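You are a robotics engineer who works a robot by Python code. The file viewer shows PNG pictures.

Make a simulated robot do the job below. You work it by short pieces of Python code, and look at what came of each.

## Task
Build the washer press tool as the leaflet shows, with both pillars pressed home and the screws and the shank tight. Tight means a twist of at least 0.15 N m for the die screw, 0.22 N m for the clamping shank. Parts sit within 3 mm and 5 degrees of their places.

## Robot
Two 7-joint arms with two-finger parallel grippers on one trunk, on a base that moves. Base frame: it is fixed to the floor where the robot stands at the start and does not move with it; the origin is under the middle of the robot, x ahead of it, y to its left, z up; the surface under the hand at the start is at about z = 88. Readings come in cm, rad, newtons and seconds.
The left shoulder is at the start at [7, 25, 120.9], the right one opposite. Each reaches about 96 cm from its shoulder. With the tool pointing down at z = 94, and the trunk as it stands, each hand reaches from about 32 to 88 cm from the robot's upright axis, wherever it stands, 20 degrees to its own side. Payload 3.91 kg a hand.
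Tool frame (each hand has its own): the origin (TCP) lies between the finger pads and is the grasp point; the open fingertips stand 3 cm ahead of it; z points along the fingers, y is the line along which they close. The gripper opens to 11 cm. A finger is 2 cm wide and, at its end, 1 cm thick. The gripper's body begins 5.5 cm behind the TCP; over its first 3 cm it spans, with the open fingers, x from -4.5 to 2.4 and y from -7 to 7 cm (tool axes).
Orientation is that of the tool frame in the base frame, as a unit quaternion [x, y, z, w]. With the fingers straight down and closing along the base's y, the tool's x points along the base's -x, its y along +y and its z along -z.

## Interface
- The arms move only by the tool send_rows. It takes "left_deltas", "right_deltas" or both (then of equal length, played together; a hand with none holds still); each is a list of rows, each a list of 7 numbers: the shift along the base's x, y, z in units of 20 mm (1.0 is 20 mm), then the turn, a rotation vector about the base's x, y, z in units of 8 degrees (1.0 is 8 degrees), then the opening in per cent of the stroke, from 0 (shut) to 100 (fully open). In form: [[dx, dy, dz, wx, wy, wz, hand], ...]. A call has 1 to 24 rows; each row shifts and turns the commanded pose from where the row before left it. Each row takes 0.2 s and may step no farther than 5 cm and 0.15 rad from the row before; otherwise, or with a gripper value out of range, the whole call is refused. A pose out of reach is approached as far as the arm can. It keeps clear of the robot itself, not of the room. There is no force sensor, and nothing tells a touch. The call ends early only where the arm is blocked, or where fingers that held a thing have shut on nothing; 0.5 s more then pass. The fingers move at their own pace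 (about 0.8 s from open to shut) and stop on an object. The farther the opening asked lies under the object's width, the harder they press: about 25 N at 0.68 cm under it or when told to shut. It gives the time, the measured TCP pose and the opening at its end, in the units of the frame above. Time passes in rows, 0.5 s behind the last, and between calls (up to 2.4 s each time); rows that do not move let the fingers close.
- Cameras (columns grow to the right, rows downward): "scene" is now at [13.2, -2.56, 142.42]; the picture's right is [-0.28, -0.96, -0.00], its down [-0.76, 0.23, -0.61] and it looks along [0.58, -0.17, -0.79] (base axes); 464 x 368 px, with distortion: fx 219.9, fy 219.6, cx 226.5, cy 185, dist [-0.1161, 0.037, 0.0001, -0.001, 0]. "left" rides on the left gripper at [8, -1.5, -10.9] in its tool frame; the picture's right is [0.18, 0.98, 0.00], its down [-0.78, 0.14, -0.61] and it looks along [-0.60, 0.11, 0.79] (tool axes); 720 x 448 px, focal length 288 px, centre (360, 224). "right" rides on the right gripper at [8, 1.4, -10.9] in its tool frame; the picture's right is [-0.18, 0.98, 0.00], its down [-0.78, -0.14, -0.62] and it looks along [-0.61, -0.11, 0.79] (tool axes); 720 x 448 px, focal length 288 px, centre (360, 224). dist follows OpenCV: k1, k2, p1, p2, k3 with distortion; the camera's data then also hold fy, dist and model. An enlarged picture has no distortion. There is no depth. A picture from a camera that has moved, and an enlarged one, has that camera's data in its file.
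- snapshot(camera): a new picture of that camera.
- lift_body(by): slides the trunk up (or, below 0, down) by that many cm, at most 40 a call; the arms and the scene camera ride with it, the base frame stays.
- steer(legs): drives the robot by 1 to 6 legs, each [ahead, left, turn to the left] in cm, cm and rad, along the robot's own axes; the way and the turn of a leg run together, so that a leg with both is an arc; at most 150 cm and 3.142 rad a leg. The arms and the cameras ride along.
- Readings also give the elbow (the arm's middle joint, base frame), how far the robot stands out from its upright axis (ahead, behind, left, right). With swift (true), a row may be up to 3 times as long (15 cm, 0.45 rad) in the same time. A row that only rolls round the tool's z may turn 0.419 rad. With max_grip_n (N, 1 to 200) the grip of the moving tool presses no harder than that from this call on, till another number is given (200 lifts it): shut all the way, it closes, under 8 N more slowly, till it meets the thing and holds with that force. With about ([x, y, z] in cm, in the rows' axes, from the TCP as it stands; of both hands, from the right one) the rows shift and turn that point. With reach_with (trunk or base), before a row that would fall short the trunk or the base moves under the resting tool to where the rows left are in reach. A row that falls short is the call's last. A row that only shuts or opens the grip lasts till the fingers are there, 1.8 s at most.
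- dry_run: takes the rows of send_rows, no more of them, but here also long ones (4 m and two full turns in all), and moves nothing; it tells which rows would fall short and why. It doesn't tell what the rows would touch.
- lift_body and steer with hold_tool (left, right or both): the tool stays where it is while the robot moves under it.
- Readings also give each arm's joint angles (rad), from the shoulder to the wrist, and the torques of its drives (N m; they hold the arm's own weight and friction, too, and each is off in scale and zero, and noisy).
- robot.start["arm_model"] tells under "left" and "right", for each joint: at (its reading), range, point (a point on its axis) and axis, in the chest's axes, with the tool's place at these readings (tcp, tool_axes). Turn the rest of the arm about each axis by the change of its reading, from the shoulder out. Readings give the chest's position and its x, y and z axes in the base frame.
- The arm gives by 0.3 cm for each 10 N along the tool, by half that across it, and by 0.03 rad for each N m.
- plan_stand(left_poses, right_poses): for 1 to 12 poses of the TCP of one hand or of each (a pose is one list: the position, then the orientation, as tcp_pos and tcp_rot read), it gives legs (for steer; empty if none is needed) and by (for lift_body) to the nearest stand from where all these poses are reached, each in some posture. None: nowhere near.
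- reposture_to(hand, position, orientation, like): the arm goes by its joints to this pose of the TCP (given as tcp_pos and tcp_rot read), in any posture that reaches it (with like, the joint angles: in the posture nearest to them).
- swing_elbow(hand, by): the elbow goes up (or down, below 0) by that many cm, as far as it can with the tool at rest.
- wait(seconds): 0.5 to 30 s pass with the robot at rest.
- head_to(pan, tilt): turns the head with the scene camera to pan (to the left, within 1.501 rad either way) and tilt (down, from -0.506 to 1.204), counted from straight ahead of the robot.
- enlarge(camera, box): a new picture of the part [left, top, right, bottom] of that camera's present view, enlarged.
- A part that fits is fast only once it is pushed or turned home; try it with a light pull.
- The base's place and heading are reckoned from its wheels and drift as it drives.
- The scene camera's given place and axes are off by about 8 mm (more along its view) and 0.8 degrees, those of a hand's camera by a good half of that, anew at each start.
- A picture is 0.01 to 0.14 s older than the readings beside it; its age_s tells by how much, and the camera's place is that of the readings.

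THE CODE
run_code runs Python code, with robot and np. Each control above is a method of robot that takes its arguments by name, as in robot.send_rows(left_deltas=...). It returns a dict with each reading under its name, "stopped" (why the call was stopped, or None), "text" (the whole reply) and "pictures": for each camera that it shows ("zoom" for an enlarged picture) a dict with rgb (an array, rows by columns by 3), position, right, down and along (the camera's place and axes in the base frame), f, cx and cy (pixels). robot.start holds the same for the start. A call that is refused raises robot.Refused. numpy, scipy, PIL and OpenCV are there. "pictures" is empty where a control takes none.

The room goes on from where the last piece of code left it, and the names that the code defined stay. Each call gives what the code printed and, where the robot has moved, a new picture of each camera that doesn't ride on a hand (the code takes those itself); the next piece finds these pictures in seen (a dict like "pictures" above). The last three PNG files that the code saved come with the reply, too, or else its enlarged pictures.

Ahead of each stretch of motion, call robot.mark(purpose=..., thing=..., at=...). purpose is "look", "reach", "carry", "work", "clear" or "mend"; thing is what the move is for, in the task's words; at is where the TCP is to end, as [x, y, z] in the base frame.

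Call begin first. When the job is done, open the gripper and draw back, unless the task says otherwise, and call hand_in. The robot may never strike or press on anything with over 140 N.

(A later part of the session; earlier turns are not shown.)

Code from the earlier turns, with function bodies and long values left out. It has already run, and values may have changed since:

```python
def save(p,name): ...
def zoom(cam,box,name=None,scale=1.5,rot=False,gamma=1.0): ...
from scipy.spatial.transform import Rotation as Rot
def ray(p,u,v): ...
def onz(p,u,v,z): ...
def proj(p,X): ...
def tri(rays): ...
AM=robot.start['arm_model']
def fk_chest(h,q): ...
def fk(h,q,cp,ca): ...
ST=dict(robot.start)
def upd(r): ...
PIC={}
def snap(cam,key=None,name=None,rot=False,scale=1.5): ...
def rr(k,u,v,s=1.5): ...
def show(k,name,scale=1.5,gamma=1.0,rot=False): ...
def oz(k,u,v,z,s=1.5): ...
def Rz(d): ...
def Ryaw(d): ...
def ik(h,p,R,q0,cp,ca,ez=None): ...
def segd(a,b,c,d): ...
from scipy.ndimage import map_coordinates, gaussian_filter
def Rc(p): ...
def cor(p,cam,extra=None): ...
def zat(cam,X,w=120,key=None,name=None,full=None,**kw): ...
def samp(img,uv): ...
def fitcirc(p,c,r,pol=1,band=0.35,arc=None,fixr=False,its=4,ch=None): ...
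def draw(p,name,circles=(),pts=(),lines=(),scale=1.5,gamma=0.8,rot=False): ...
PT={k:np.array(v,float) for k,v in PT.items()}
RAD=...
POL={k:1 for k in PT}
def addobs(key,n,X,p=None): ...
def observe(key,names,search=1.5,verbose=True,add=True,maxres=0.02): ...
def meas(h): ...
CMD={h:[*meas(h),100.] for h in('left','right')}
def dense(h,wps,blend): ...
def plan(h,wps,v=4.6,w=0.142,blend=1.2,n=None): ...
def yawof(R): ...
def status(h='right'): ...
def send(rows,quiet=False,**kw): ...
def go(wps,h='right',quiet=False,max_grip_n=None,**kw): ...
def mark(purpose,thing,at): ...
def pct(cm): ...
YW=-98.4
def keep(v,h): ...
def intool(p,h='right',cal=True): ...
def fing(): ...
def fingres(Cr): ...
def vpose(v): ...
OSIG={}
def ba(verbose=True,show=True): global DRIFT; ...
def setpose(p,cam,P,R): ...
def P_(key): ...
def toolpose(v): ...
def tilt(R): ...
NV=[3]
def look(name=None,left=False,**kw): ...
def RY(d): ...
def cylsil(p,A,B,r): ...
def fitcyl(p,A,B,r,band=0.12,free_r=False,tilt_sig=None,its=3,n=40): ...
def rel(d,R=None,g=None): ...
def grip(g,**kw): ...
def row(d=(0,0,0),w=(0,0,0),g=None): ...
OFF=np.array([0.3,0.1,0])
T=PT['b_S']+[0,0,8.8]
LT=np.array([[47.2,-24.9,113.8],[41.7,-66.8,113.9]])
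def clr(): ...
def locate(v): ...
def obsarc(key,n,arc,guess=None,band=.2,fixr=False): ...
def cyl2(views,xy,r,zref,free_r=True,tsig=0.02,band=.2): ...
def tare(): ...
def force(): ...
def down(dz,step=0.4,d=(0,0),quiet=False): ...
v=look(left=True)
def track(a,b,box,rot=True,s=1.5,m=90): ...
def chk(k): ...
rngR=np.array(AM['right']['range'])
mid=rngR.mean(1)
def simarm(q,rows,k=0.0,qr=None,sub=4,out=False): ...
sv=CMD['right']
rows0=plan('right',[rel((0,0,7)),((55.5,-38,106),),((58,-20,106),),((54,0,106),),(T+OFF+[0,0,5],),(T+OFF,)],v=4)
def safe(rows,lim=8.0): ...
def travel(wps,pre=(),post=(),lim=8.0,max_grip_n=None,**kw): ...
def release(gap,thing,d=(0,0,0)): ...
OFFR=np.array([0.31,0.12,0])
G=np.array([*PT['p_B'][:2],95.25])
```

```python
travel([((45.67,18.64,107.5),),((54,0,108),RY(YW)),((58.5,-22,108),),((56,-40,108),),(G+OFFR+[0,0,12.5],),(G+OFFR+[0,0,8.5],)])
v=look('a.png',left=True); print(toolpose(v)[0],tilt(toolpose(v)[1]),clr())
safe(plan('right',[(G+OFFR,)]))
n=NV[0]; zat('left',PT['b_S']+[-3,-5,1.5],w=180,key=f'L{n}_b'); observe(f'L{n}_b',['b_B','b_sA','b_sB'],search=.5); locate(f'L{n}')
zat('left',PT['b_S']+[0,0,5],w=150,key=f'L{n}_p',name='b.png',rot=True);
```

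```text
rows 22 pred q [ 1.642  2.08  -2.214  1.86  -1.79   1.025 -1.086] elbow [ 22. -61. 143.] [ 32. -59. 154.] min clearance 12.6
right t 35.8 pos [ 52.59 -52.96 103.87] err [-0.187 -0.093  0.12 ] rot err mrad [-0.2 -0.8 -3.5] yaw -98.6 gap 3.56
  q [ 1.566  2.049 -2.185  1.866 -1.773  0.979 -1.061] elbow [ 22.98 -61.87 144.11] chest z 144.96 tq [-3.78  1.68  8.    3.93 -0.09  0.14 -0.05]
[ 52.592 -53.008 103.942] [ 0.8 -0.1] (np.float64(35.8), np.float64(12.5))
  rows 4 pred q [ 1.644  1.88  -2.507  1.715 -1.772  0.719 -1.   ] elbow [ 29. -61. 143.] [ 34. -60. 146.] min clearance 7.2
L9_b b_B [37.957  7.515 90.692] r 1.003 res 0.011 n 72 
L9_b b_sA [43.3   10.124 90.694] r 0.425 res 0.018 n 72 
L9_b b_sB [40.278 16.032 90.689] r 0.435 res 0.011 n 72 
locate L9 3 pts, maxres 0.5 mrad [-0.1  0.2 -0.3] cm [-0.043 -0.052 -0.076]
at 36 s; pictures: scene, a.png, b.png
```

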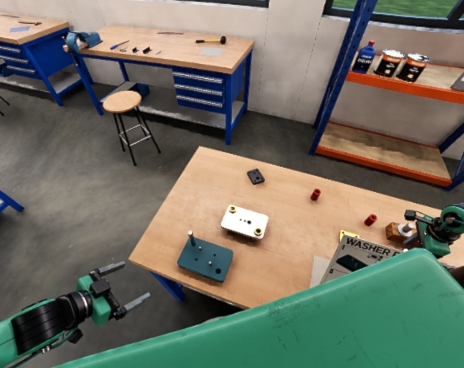

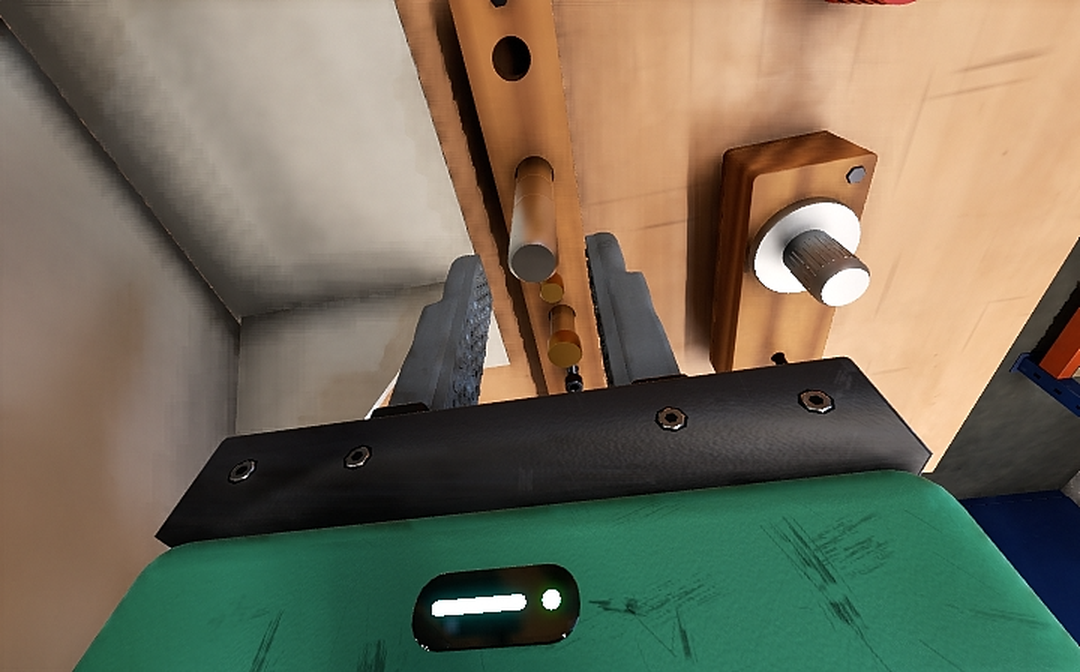

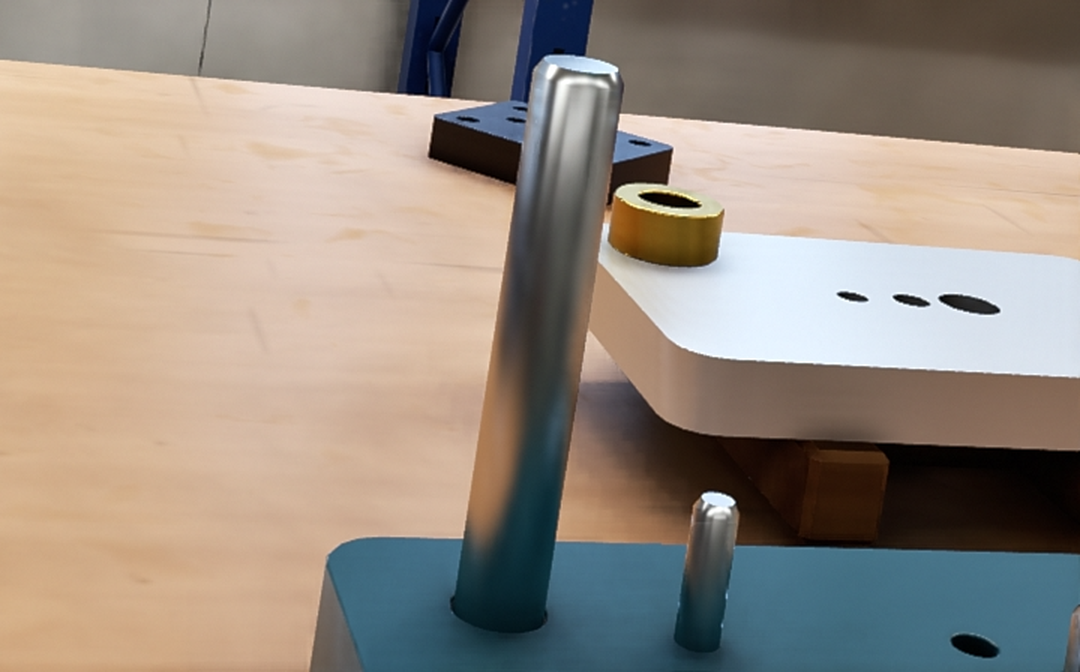

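```python
def ozr(k,u,v,z,s=1.5): return onz(P_(k),720-u/s,448-v/s,z)
def zon(p,uv,xy):
    o,d=ray(p,*uv); t=(np.array(xy[:2])-o[:2])@d[:2]/(d[:2]@d[:2]); return o+t*d
print('thin top',zon(P_('L9_p'),(720-579/1.5,448-65/1.5),PT['b_S']))
f=fitcyl(P_('L9_p'),PT['b_S']+[0,0,.5],PT['b_S']+[0,0,9],.8); print(f['A'],f['B'])
zat('right',PT['p_B']+[0,-1,0],key='R9_p',name='a.png'); zat('right',PT['k_top'],key='R9_k'); zat('right',(51,-62,95),key='R9_pu',name='b.png'); zat('right',(53.2,-47.5,90.7),key='R9_h',name='c.png')
observe('R9_k','k_',search=.4); p=P_('R9_p'); f=fitcirc(p,PT['p_B'],.8,0,band=.12); print(f['c'],f['r'],f['res']); addobs('R9_p','p_B',f['c']); locate('R9'); print(toolpose('R9')[0]-G)
```

```text
thin top [ 45.425  18.676 100.33 ]
[45.531 18.588 91.193] [45.369 18.666 99.693]
R9_k k_top [ 65.543 -60.899  97.03 ] r 1.054 res 0.002 n 72 
[ 52.483 -52.968 100.532] 0.8056614561973956 0.0031901974920957588
locate R9 2 pts, maxres 0.1 mrad [0.1 0.2 0.1] cm [-0.018 -0.029 -0.02 ]
[ 0.105 -0.049  8.672]
at 36 s; pictures: a.png, b.png, c.png
```

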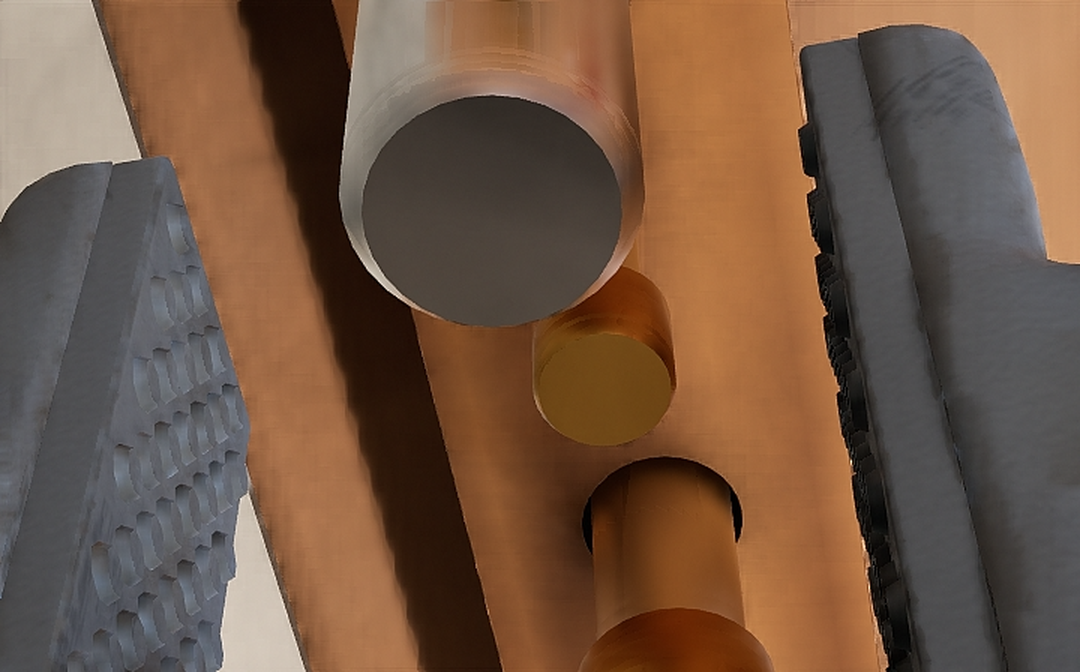

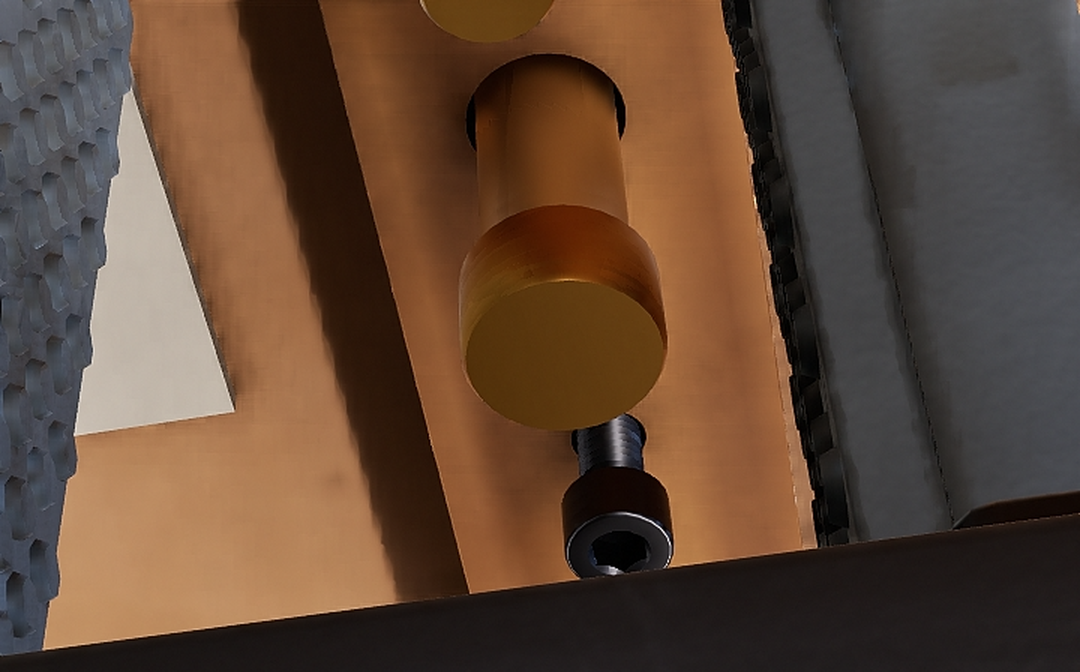

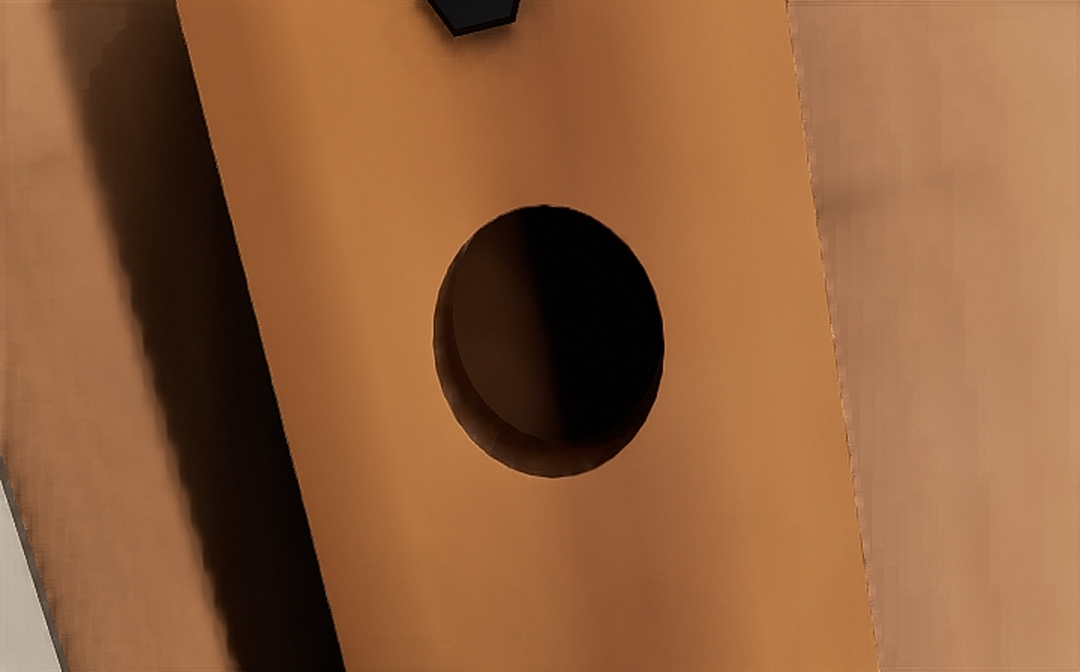

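```python
def newpt(n,views,r,pol=0,band=.1,sig=.01):
    X,e=tri([ray(P_(k),u/1.5,v/1.5) for k,u,v in views]); rs=[]
    for k,u,v in views:
        p=P_(k); f=fitcirc(p,onz(p,u/1.5,v/1.5,X[2]),r,pol,band=band); addobs(k,n,f['c'],p); d=f['c']-p['position']; rs.append((p['position'],d/np.linalg.norm(d))); print('  ',k,'r %.3f res %.3f'%(f['r'],f['res']))
    PT[n],e=tri(rs); RAD[n]=r; POL[n]=pol; OSIG[n]=sig; print(n,PT[n],np.round(e,3))
newpt('u_S',[('R3_pu',555,88),('R9_p',605,389),('R1_rack',467,156)],.62)
newpt('u_B',[('R3_pu',600,361),('R9_pu',565,355),('R1_rack',353,162)],1.0)
print('screw1',tri([ray(P_('R3_pu'),631/1.5,524/1.5),ray(P_('R9_pu'),619/1.5,549/1.5),ray(P_('R1_rack'),240/1.5,147/1.5)]))
mark('reach','thick pillar',G)
upd(robot.swing_elbow(hand='right',by=6)); print(ST['right_elbow'])
OFFR=np.array([0.22,0.16,-0.1])
travel([(G+OFFR,None,pct(3.0))],v=3,lim=7.5)
v=look('a.png'); zat('right',(52.4,-53,93),w=150,key=v+'_p'); f=fitcyl(intool(PIC[v+'_p']),[0,0,4],[0,0,-.5],.95,band=.25,tilt_sig=0); print(f['A'],f['res'],toolpose(v)[0])
```

```text
R3_pu r 0.613 res 0.011
   R9_p r 0.612 res 0.010
   R1_rack r 0.609 res 0.010
u_S [ 51.763 -57.942  94.85 ] [0.005 0.008 0.008]
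   R3_pu r 1.013 res 0.009
   R9_pu r 1.008 res 0.004
   R1_rack r 1.009 res 0.013
u_B [ 51.138 -62.411  94.845] [0.008 0.009 0.008]
screw1 (array([ 50.45 , -67.328,  92.748]), [0.01647996611342619, 0.03673892912530398, 0.04990300289603826])
[27.86, -61.42, 149.65]
  rows 5 pred q [ 1.155  1.753 -2.199  1.713 -1.672  0.533 -0.948] elbow [ 35. -60. 146.] [ 36. -59. 148.] min clearance 7.9
right t 38.4 pos [ 52.44 -52.8   95.35] err [-0.247  0.027  0.2  ] rot err mrad [-1.5  0.7 -3.5] yaw -98.6 gap 3.17
  q [ 1.117  1.747 -2.169  1.714 -1.667  0.524 -0.944] elbow [ 34.84 -59.26 146.49] chest z 145.13 tq [-0.59 11.4   5.53  2.4  -0.14  0.28  0.05]
[-0.089  0.103  4.   ] 0.002479015757387515 [ 52.396 -52.835  95.306]
at 38 s; pictures: scene, a.png
```

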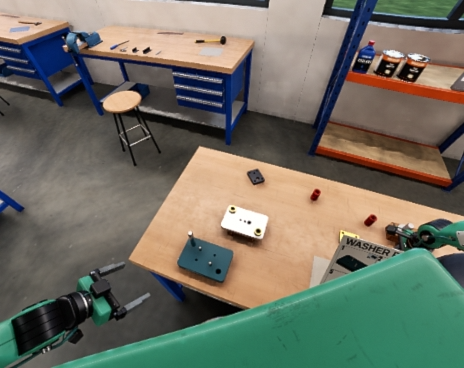

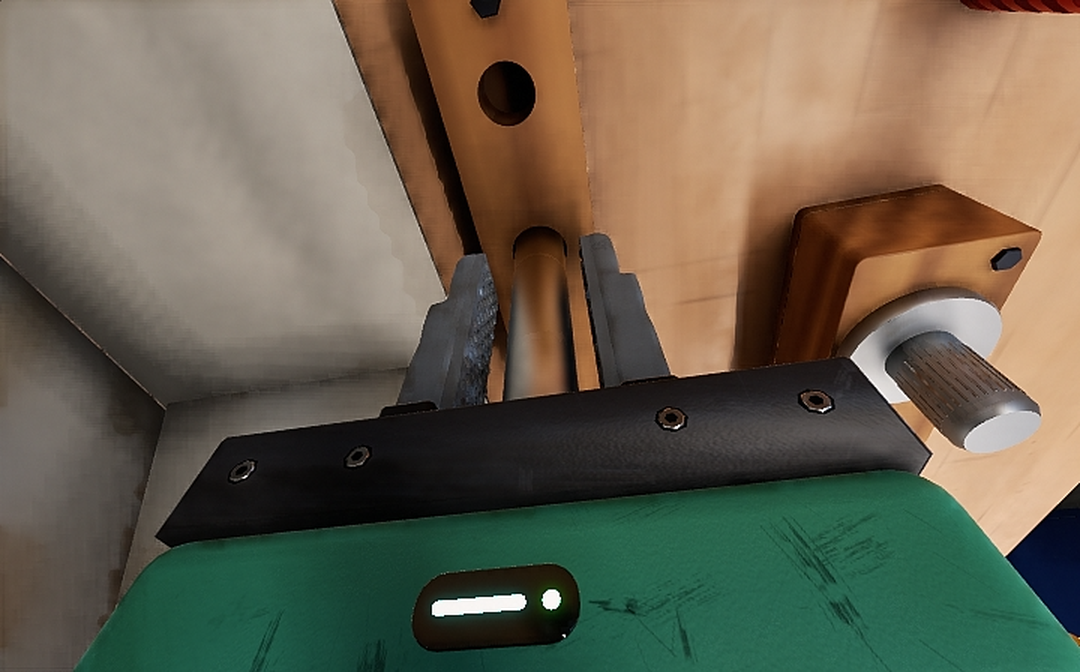

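```python
send({'right':[row((0.09,-0.1,0),g=pct(2.4)),row(g=0)]})
assert 1.6<ST['right_finger_gap']<2.0
OFF=np.array([0.28,0.09,-0.12])
T=PT['b_B']+[0,0,6.8+1.2]
mark('carry','thick pillar',T)
wps=[rel((0,0,7)),((55.5,-42,106),),((58,-20,106),),((52,-3,106),),(T+OFF+[0,0,5],),(T+OFF,)]
travel(wps,v=4.4,lim=7.5)
v=look('a.png',left=True); print(clr())
```

```text
right t 39.1 pos [ 52.4  -52.94  95.38] err [-0.377 -0.013  0.23 ] rot err mrad [ 1.5  3.3 -3.5] yaw -98.6 gap 1.86
  q [ 1.119  1.758 -2.161  1.717 -1.658  0.538 -0.956] elbow [ 34.77 -59.81 146.28] chest z 144.73 tq [ 0.02 10.48  5.39  1.15  0.01  0.11 -0.11]
  rows 21 pred q [ 1.046  0.499 -1.832  2.061 -2.23   1.375  0.755] elbow [ 57. -23. 126.] [ 51. -27. 119.] min clearance 5.7
Traceback (most recent call last):
  File "code44", line 8, in <module>
    travel(wps,v=4.4,lim=7.5)
    ~~~~~~^^^^^^^^^^^^^^^^^^^
  File "code40", line 9, in travel
    assert safe(rows,lim)
           ~~~~^^^^^^^^^^
AssertionError
at 39 s; pictures: scene
```

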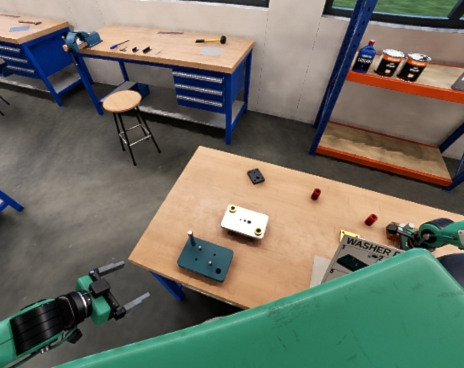

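```python
def safe(rows,lim=7.5):
    q,lg=simarm(ST['right_joint angles'],rows); q2,lg2=simarm(ST['right_joint angles'],rows,0.015); m=min(lg[:,3:].min(),lg2[:,3:].min())
    print('  rows',len(rows),'pred q',q,'elbow',lg[-1,:3].round(0),lg2[-1,:3].round(0),'min clearance %.1f'%m,'end',lg[-1,3:].round(1),lg2[-1,3:].round(1)); return m>lim
travel(wps,v=4.4,lim=7.5)
v=look('a.png',left=True); print(clr())
```

```text
rows 21 pred q [ 1.046  0.499 -1.832  2.061 -2.23   1.375  0.755] elbow [ 57. -23. 126.] [ 54. -25. 123.] min clearance 8.5 end [15.6 14.6] [11.2 10.3]
right t 44.5 pos [37.85  7.4  98.75] err [-0.211 -0.276  0.178] rot err mrad [ 1.5  3.3 -3.5] yaw -98.6 gap 1.86
  q [ 1.047  0.506 -1.84   2.063 -2.238  1.367  0.754] elbow [ 56.91 -23.37 126.42] chest z 144.99 tq [12.56  2.01  7.8   9.15  0.05  0.27 -0.07]
(np.float64(16.0), np.float64(14.8))
at 45 s; pictures: scene, a.png
```

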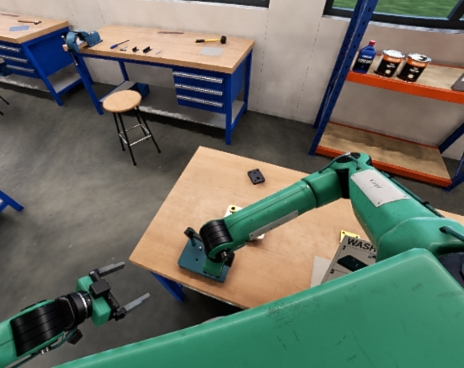

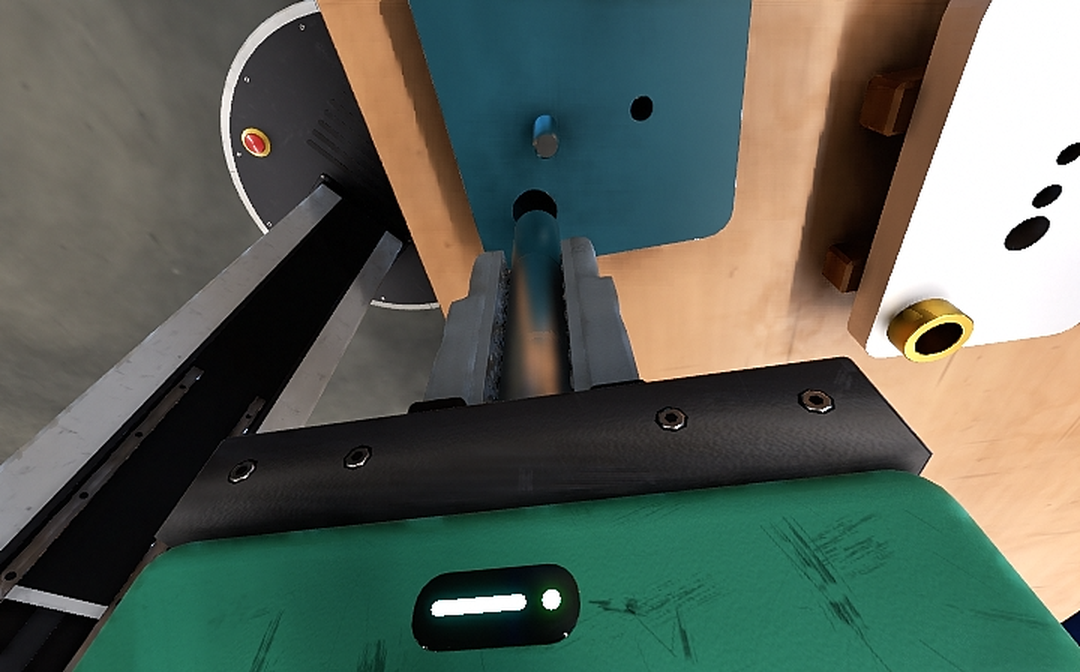

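```python
n=NV[0]; print(n)
zat('left',(40.5,11,91.8),w=130,key=f'L{n}_b',name='b.png',rot=True); observe(f'L{n}_b',['b_B','b_sA','b_sB'],search=.5)
zat('left',PT['t_hc'],key=f'L{n}_t'); observe(f'L{n}_t',['t_hb','t_hc','t_hs'],search=.8)
zat('right',(40,8.5,91.5),w=150,key=f'R{n}_b',name='a.png'); observe(f'R{n}_b',['b_sA'],search=.5); obsarc(f'R{n}_b','b_B',(-10,175))
zat('right',PT['t_hb'],w=150,key=f'R{n}_t'); observe(f'R{n}_t',['t_hb','t_hc','t_hs'],search=.5)
zat('right',PT['b_B']+[0,0,3.5],w=130,key=f'R{n}_p')
locate(f'L{n}');locate(v); print(toolpose(v)[0],tilt(toolpose(v)[1]))
x=cyl2([(f'R{n}_p',92.4,95.2),(f'L{n}_b',92.4,95)],PT['b_B']+[.05,-.15,0],.95,92); print('off',x[:2]-PT['b_B'][:2])
```

```text
11
L11_b b_B [37.903  7.583 90.692] r 0.998 res 0.013 n 72 
L11_b b_sA [43.22  10.176 90.694] r 0.433 res 0.011 n 72 
L11_b b_sB [40.2   16.063 90.689] r 0.438 res 0.009 n 72 
L11_t t_hb [58.077  0.13  91.934] r 0.813 res 0.017 n 72 
L11_t t_hc [58.321  1.817 91.935] r 0.486 res 0.019 n 72 
L11_t t_hs [58.571  3.49  91.934] r 0.409 res 0.021 n 72 REJ
R11_b b_B [37.808  7.559 90.692] r 1.017 res 0.006
R11_t t_hb [58.031  0.087 91.934] r 0.829 res 0.003 n 72 
R11_t t_hc [58.27   1.775 91.935] r 0.510 res 0.003 n 72 
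locate L11 5 pts, maxres 0.7 mrad [-0.1 -0.2 -1.2] cm [-0.077  0.017 -0.017]
locate R11 3 pts, maxres 0.4 mrad [-0.1 -0.2 -1.1] cm [-0.029  0.006 -0.043]
[37.835  7.469 98.695] [-0.9 -0.2]
   R11_p [37.812  7.386 92.4  ] res 0.0025
   L11_b [37.843  7.324 92.4  ] res 0.0013
axis at z 92 [37.805  7.365] tilt mrad [-0.1  0.8] r 0.950 res 0.0021
off [ 0.024 -0.221]
at 45 s; pictures: b.png, a.png
```

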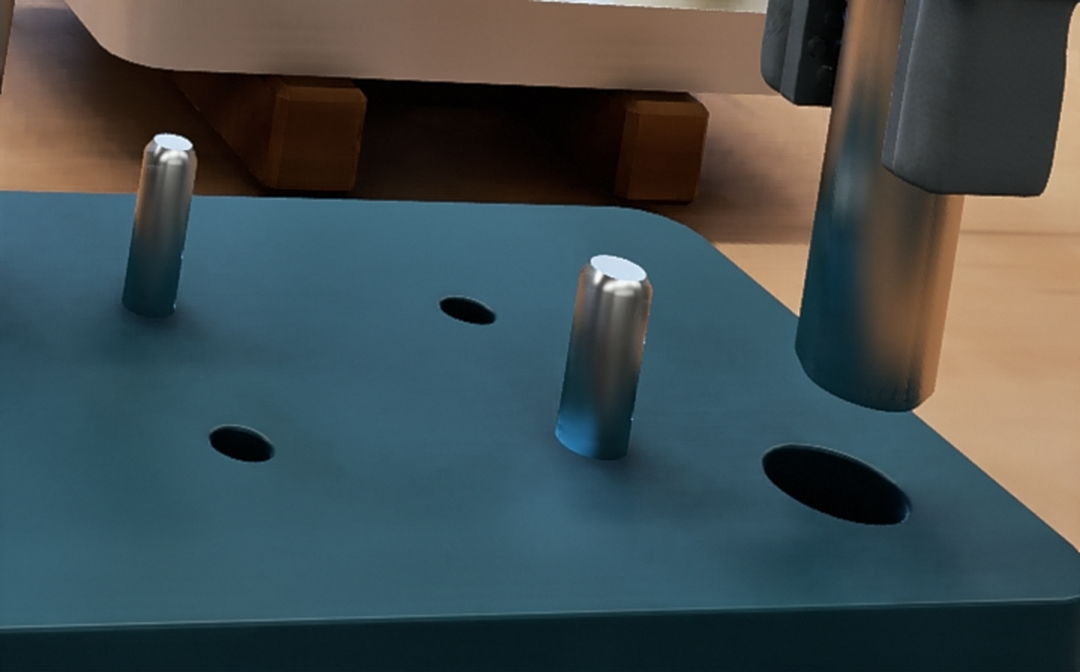

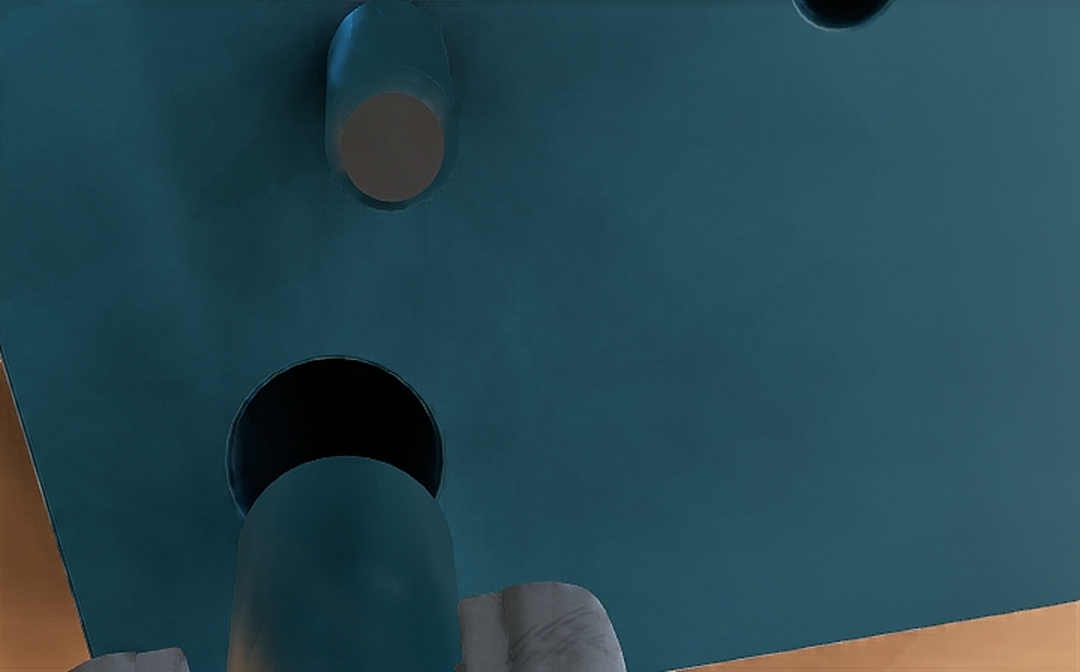

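```python
zat('right',(41,10.2,91.5),w=150,key=f'R{n}_b2'); observe(f'R{n}_b2',['b_sA'],search=.3)
newpt('w_B',[('R11_b',393,147),('L11_b',1080-618,672-268),('R2_base',566,160)],.39,band=.08)
tare(); mark('work','thick pillar',PT['b_B']+[0,0,4.2])
send({'right':[row((-0.025,0.22,-0.45))]+[row((0,0,-0.3))]*3+[row((0,0,-0.45))]*4}); F=force()
if F[2]<12 and ST['right_tcp_pos'][2]<96.0:
    down(2.8,0.3)
    print(clr())
zat('left',(40.5,11,91.8),w=130,key='Lx_b',name='b.png',rot=True);
```

```text
R11_b2 b_sA [43.122 10.185 90.694] r 0.436 res 0.007 n 72 
   R11_b r 0.382 res 0.002
   L11_b r 0.394 res 0.009
   R2_base r 0.382 res 0.007
w_B [39.334 10.716 93.217] [0.02  0.016 0.004]
right t 46.5 pos [37.78  7.98 95.73] err [-0.256  0.084  0.308] rot err mrad [-6.9  3.9 -0.7] yaw -98.4 gap 1.86
  q [ 1.004  0.483 -1.859  1.99  -2.276  1.33   0.735] elbow [ 56.09 -22.85 124.75] chest z 144.94 tq [12.44  1.28  8.74 10.17 -0.68 -0.51  0.01]
  force on tool N [ 1.  -3.2 -0.4] dtq7 0.08
right t 48.7 pos [37.94  7.82 94.88] err [-0.096 -0.076  2.258] rot err mrad [12.6 -0.3 -0.6] yaw -98.4 gap 1.86
  q [ 1.002  0.483 -1.869  1.97  -2.288  1.295  0.728] elbow [ 55.84 -22.68 124.95] chest z 144.91 tq [ 2.58  0.92 -3.2  -6.19 -0.27 -0.06  0.31]
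  force on tool N [ -3.6 -10.4  55.5] dtq7 0.38
(np.float64(14.1), np.float64(13.0))
at 49 s; pictures: scene, b.png
```

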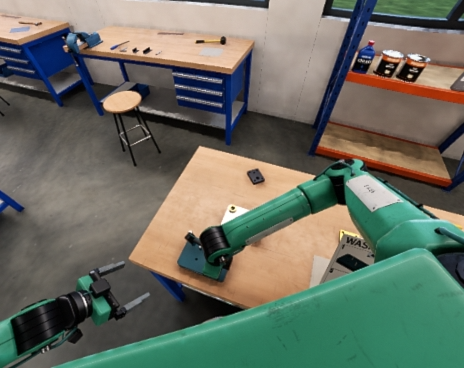

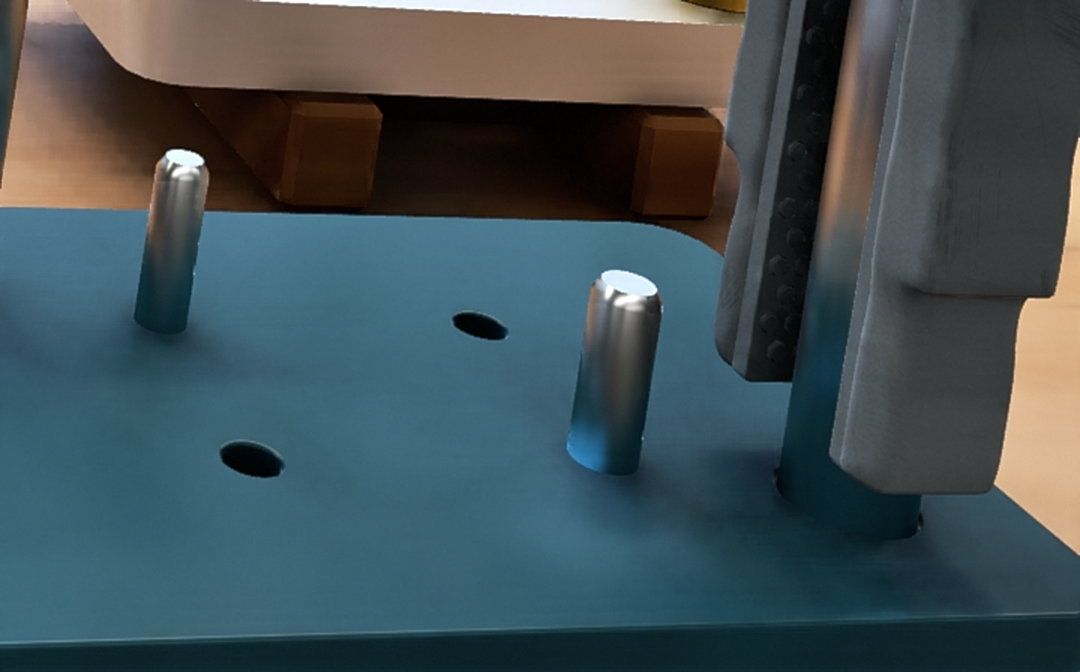

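```python
down(-2.55,0.5)
zat('left',(39,10,100),w=200,key='Lx_g',name='b.png',rot=True,gamma=.7)
def frame2(P,M):
    P=np.array(P)[:,:2];M=np.array(M)[:,:2]; pc,mc=P.mean(0),M.mean(0); a=P-pc;b=M-mc
    th=np.arctan2((b[:,0]*a[:,1]-b[:,1]*a[:,0]).sum(),(a*b).sum()); R=Rz(np.degrees(th))[:2,:2]; t=pc-R@mc
    return t,np.degrees(th),(P-t)@R-M
# part frame: +x from the big side to the small side
MOD={'b_B':(-6,3),'b_S':(6,-3),'b_sA':(-2.7,-1.9),'b_sB':(2.7,1.9),'w_B':(-2.7,1.9),
 'd_1':(-2.7,-1.9),'d_2':(-2.7,1.9),'d_3':(2.7,1.9),'d_4':(2.7,-1.9),'d_B':(-1.7,0),'d_S':(1.7,0),
 'y_2':(-2.7,-1.9),'y_3':(-2.7,1.9),'y_4':(2.7,1.9),'y_1':(2.7,-1.9),'y_B':(-1.7,0),'y_S':(1.7,0),
 't_bB':(-6,3),'t_bS':(6,-3),'t_hb':(-1.7,0),'t_hc':(0,0),'t_hs':(1.7,0)}
def pframe(g):
    ns=[n for n in MOD if n.startswith(g)]; t,a,e=frame2([PT[n] for n in ns],[MOD[n] for n in ns]); print(g,t,round(a,2),'max err',abs(e).max().round(3),'z',PT[ns[-1]][2].round(3)); return t,a
for g in('b_','d_','y_','t_'): pframe(g)
def rect(t,a,L,W,z): return np.array([[*(t+Rz(a)[:2,:2]@[sx*L/2,sy*W/2]),z] for sx,sy in[(1,1),(1,-1),(-1,-1),(-1,1),(1,1)]])
def edges(p,t,a,L,W,z,band=.3,cut=1.0):
    img=gaussian_filter(p['rgb'].astype(float),(.7,.7,0)); R=Rz(a); o=np.array([*t,z]); out=[]; s=np.linspace(-band,band,121)
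    for nrm,tan,h,l in[(R[:,0],R[:,1],L/2,W/2),(-R[:,0],R[:,1],L/2,W/2),(R[:,1],R[:,0],W/2,L/2),(-R[:,1],R[:,0],W/2,L/2)]:
        X=o+np.linspace(-l+cut,l-cut,40)[:,None,None]*tan+(h+s)[None,:,None]*nrm; g=np.linalg.norm(np.gradient(samp(img,proj(p,X.reshape(-1,3))).reshape(40,121,3),axis=1),axis=2); g=g[~np.isnan(g).any(1)]
        out.append(h+np.median(s[gaussian_filter(g,(1,2)).argmax(1)]) if len(g) else np.nan)
    return np.array(out)
t,a=pframe('d_'); print([edges(P_(k),t,a,7.2,5.6,PT['d_1'][2]) for k in('L1_die','R2_die','L2_die')])
t,a=pframe('y_'); print([edges(P_(k),t,a,7.2,5.6,PT['y_1'][2]) for k in('R2_yel','L0_yel')])
t,a=pframe('t_'); print([edges(P_(k),t,a,16.5,10.45,PT['t_hc'][2],cut=1.6) for k in('L0_top','L1_top','R1_top','R2_top')])
```

```text
right t 50.1 pos [37.94  7.85 94.91] err [-0.096 -0.046 -0.262] rot err mrad [ 8.5  1.4 -0.6] yaw -98.4 gap 1.86
  q [ 1.002  0.487 -1.869  1.986 -2.295  1.306  0.738] elbow [ 55.85 -22.98 124.66] chest z 144.78 tq [14.34  2.95 10.21 13.25  0.4   1.02  0.05]
  force on tool N [  0.7   5.4 -15.5] dtq7 0.12
b_ [41.595 13.115] 81.97 max err 0.007 z 90.689
d_ [84.142  0.465] 33.52 max err 0.006 z 89.534
y_ [ 59.998 -39.972] -98.96 max err 0.003 z 88.925
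t_ [58.195  1.79 ] 81.95 max err 0.012 z 91.934
d_ [84.142  0.465] 33.52 max err 0.006 z 89.534
[array([3.805, 3.81 , 2.905, 2.91 ]), array([3.8  , 3.795, 2.885, 2.885]), array([3.805, 3.8  , 2.905, 2.9  ])]
y_ [ 59.998 -39.972] -98.96 max err 0.003 z 88.925
[array([3.8  , 3.805, 2.895, 2.9  ]), array([3.8 , 3.81, 2.9 , 2.91])]
t_ [58.195  1.79 ] 81.95 max err 0.012 z 91.934
[array([8.215, 8.22 , 5.22 , 5.21 ]), array([8.215, 8.22 , 5.215, 5.205]), array([8.205, 8.213, 5.21 , 5.2  ]), array([8.21 , 8.205, 5.21 , 5.205])]
at 50 s; pictures: scene, b.png
```

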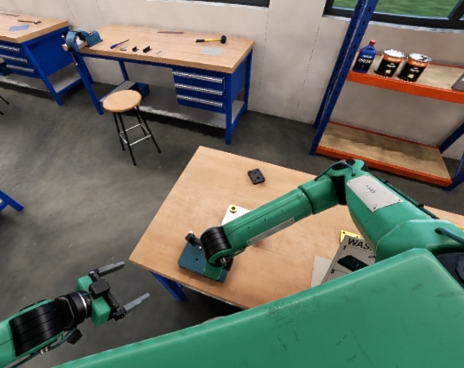

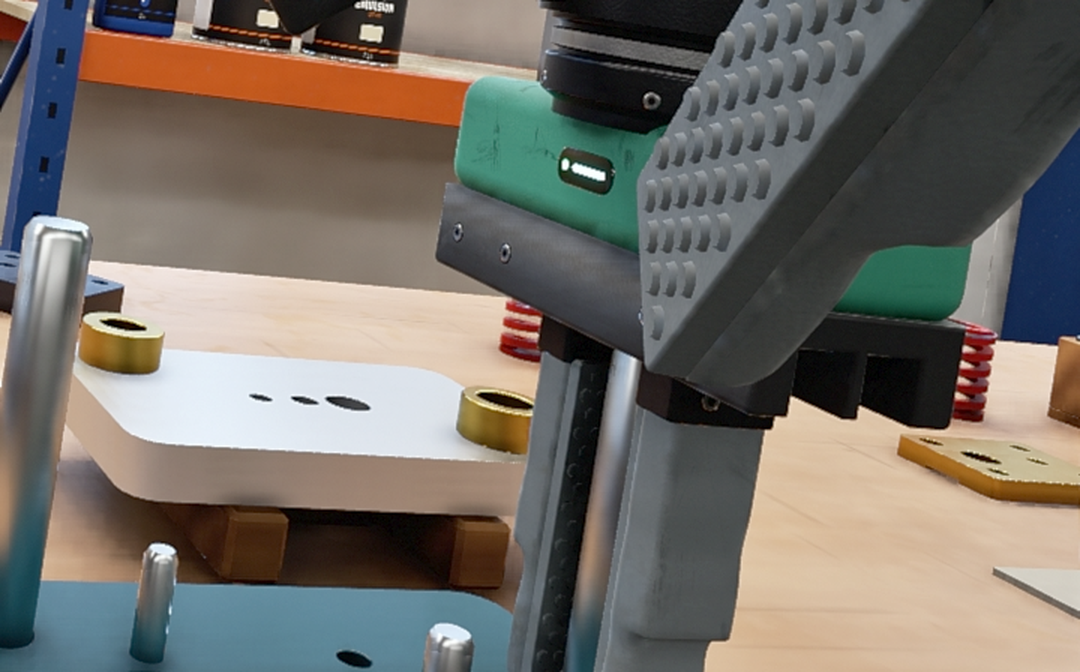

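```python
release(3.6,'thick pillar',d=(0,0,-0.3))
td,ad=pframe('d_'); G=np.array([*td,91.2])+Rz(ad)@[0.4,0,0]; OFF=np.array([0.27,0.1,-0.15])
mark('reach','die',G)
travel([((38.04,7.9,106.5),None,pct(5)),((50,6,107),None,pct(7)),((78,1.5,103),RY(ad-180),pct(8)),(G+OFF+[0,0,6],),(G+OFF+[0,0,1.0],)])
v=look('a.png',left=True); print(toolpose(v)[0]-G,tilt(toolpose(v)[1]))
n=NV[0]; zat('left',(41.6,13.1,95),w=200,key=f'L{n}_b',name='b.png',rot=True)
zat('right',[*td,89.5],w=200,key=v+'_d',name='c.png');
```

```text
d_ [84.142  0.465] 33.52 max err 0.006 z 89.534
  rows 17 pred q [ 1.094  0.408 -1.542  0.588 -1.689  1.117  0.102] elbow [ 57. -19. 128.] [ 57. -19. 128.] min clearance 13.8 end [18.  18.3] [17.7 18. ]
right t 55.5 pos [84.4   0.73 92.07] err [-0.345 -0.056  0.02 ] rot err mrad [-1.3 -0.5 -1. ] yaw -146.5 gap 7.98
  q [ 1.089  0.422 -1.527  0.614 -1.707  1.121  0.113] elbow [ 57.3  -19.38 127.51] chest z 144.77 tq [19.63  5.35  5.58  3.24 -0.15  0.26  0.03]
[-0.038 -0.046  0.924] [ 1.4 -1. ]
at 56 s; pictures: scene, a.png, b.png, c.png
```

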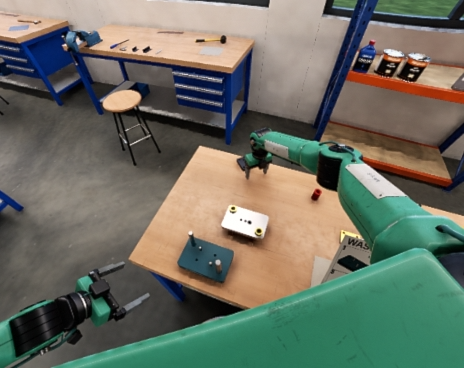

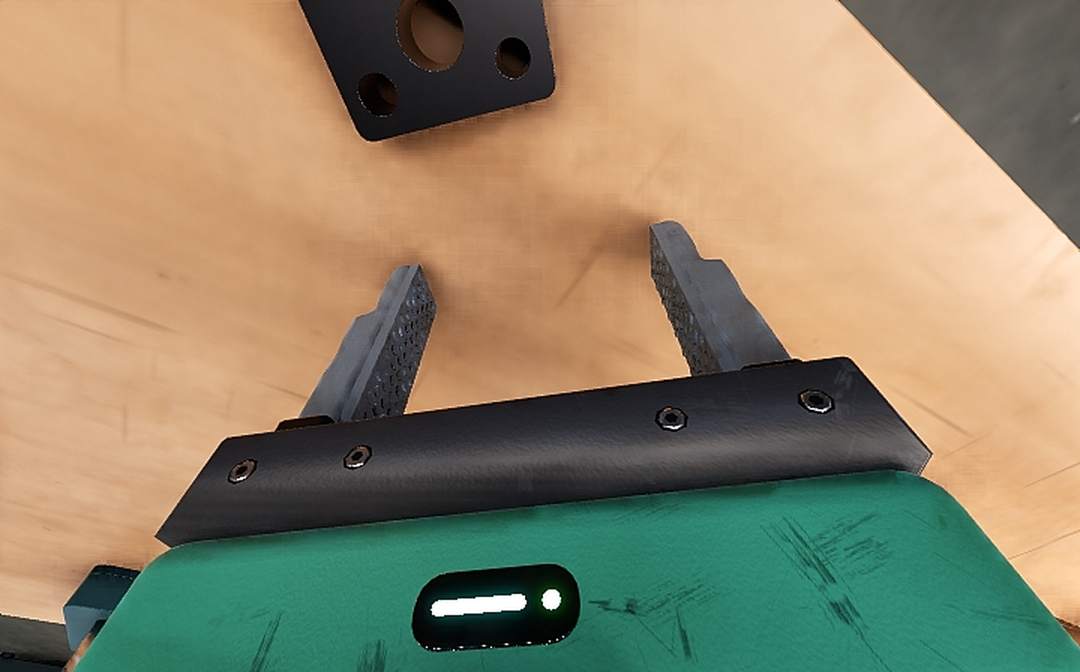

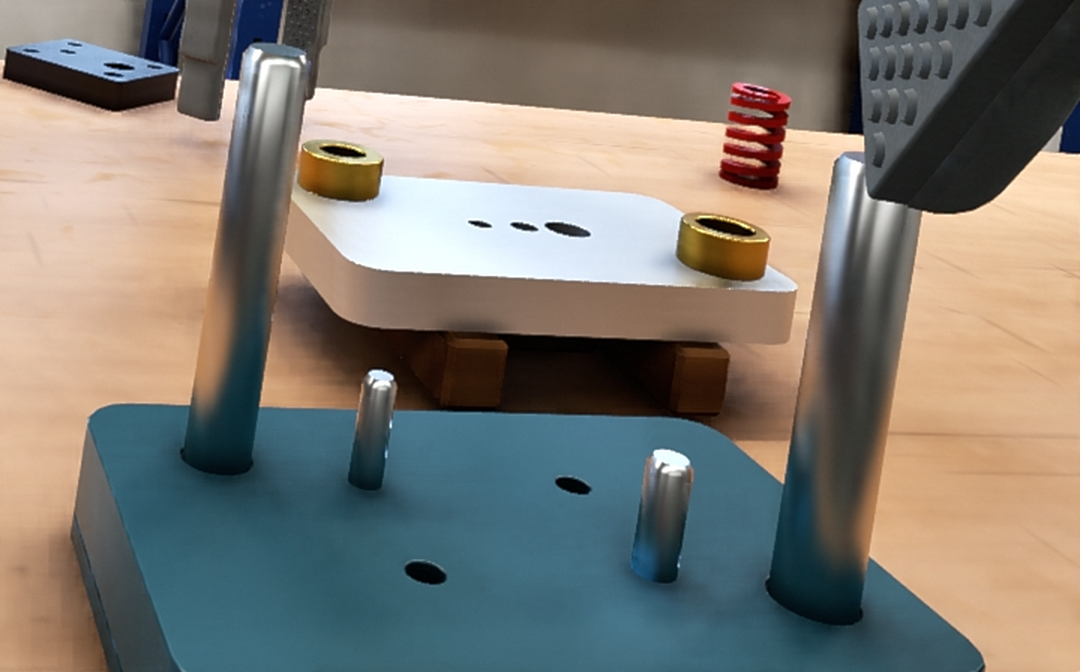

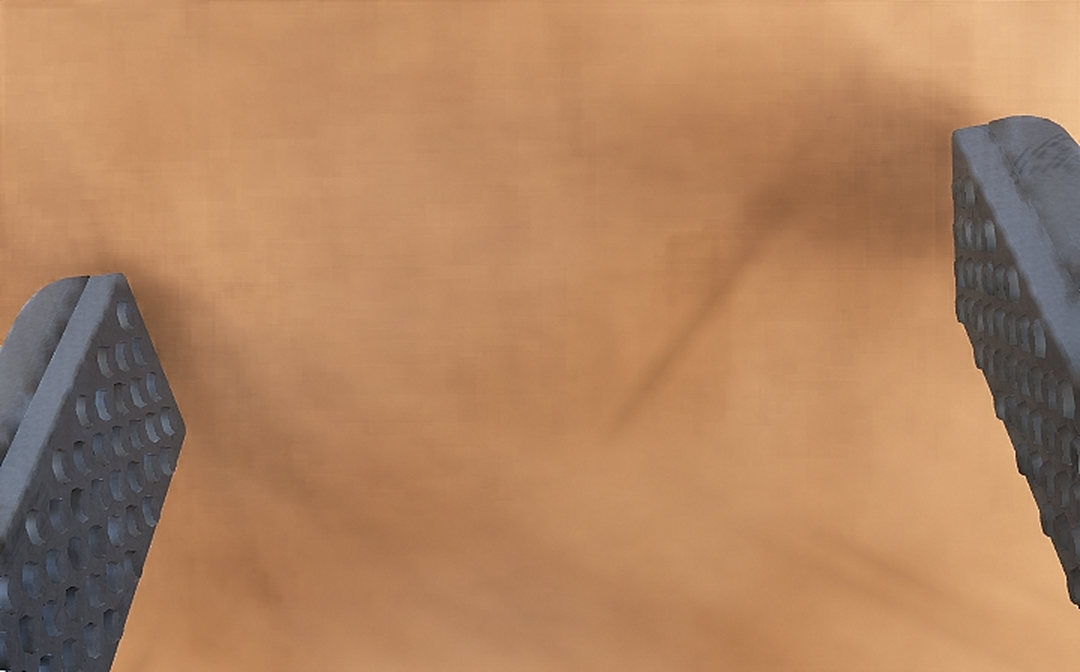

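```python
print(v)
zoom('right',[190,0,380,118],'a.png',gamma=.6); PIC[v+'_d']=zoom('right',[190,0,380,118])
p=P_(v); X=[oz(p,378,94,89.534),oz(p,513,58,89.534),oz(p,430,33,89.534)]; print(X, frame2(X,[MOD['d_2'],MOD['d_1'],MOD['d_B']]))
snap('scene','S12'); PIC['S12_d']=zoom('scene',[205,130,283,192],'b.png',scale=2)
zoom('scene',[280,160,464,306],'c.png',scale=2);
```

```text
R12
[array([87.987,  6.814, 89.534]), array([90.199,  3.726, 89.534]), array([89.878,  5.849, 89.534])] (array([91.277,  6.843]), np.float64(35.683727034330225), array([[ 0.01 , -0.005],
       [ 0.006, -0.003],
       [-0.016,  0.008]]))
at 56 s; pictures: a.png, b.png, c.png
```

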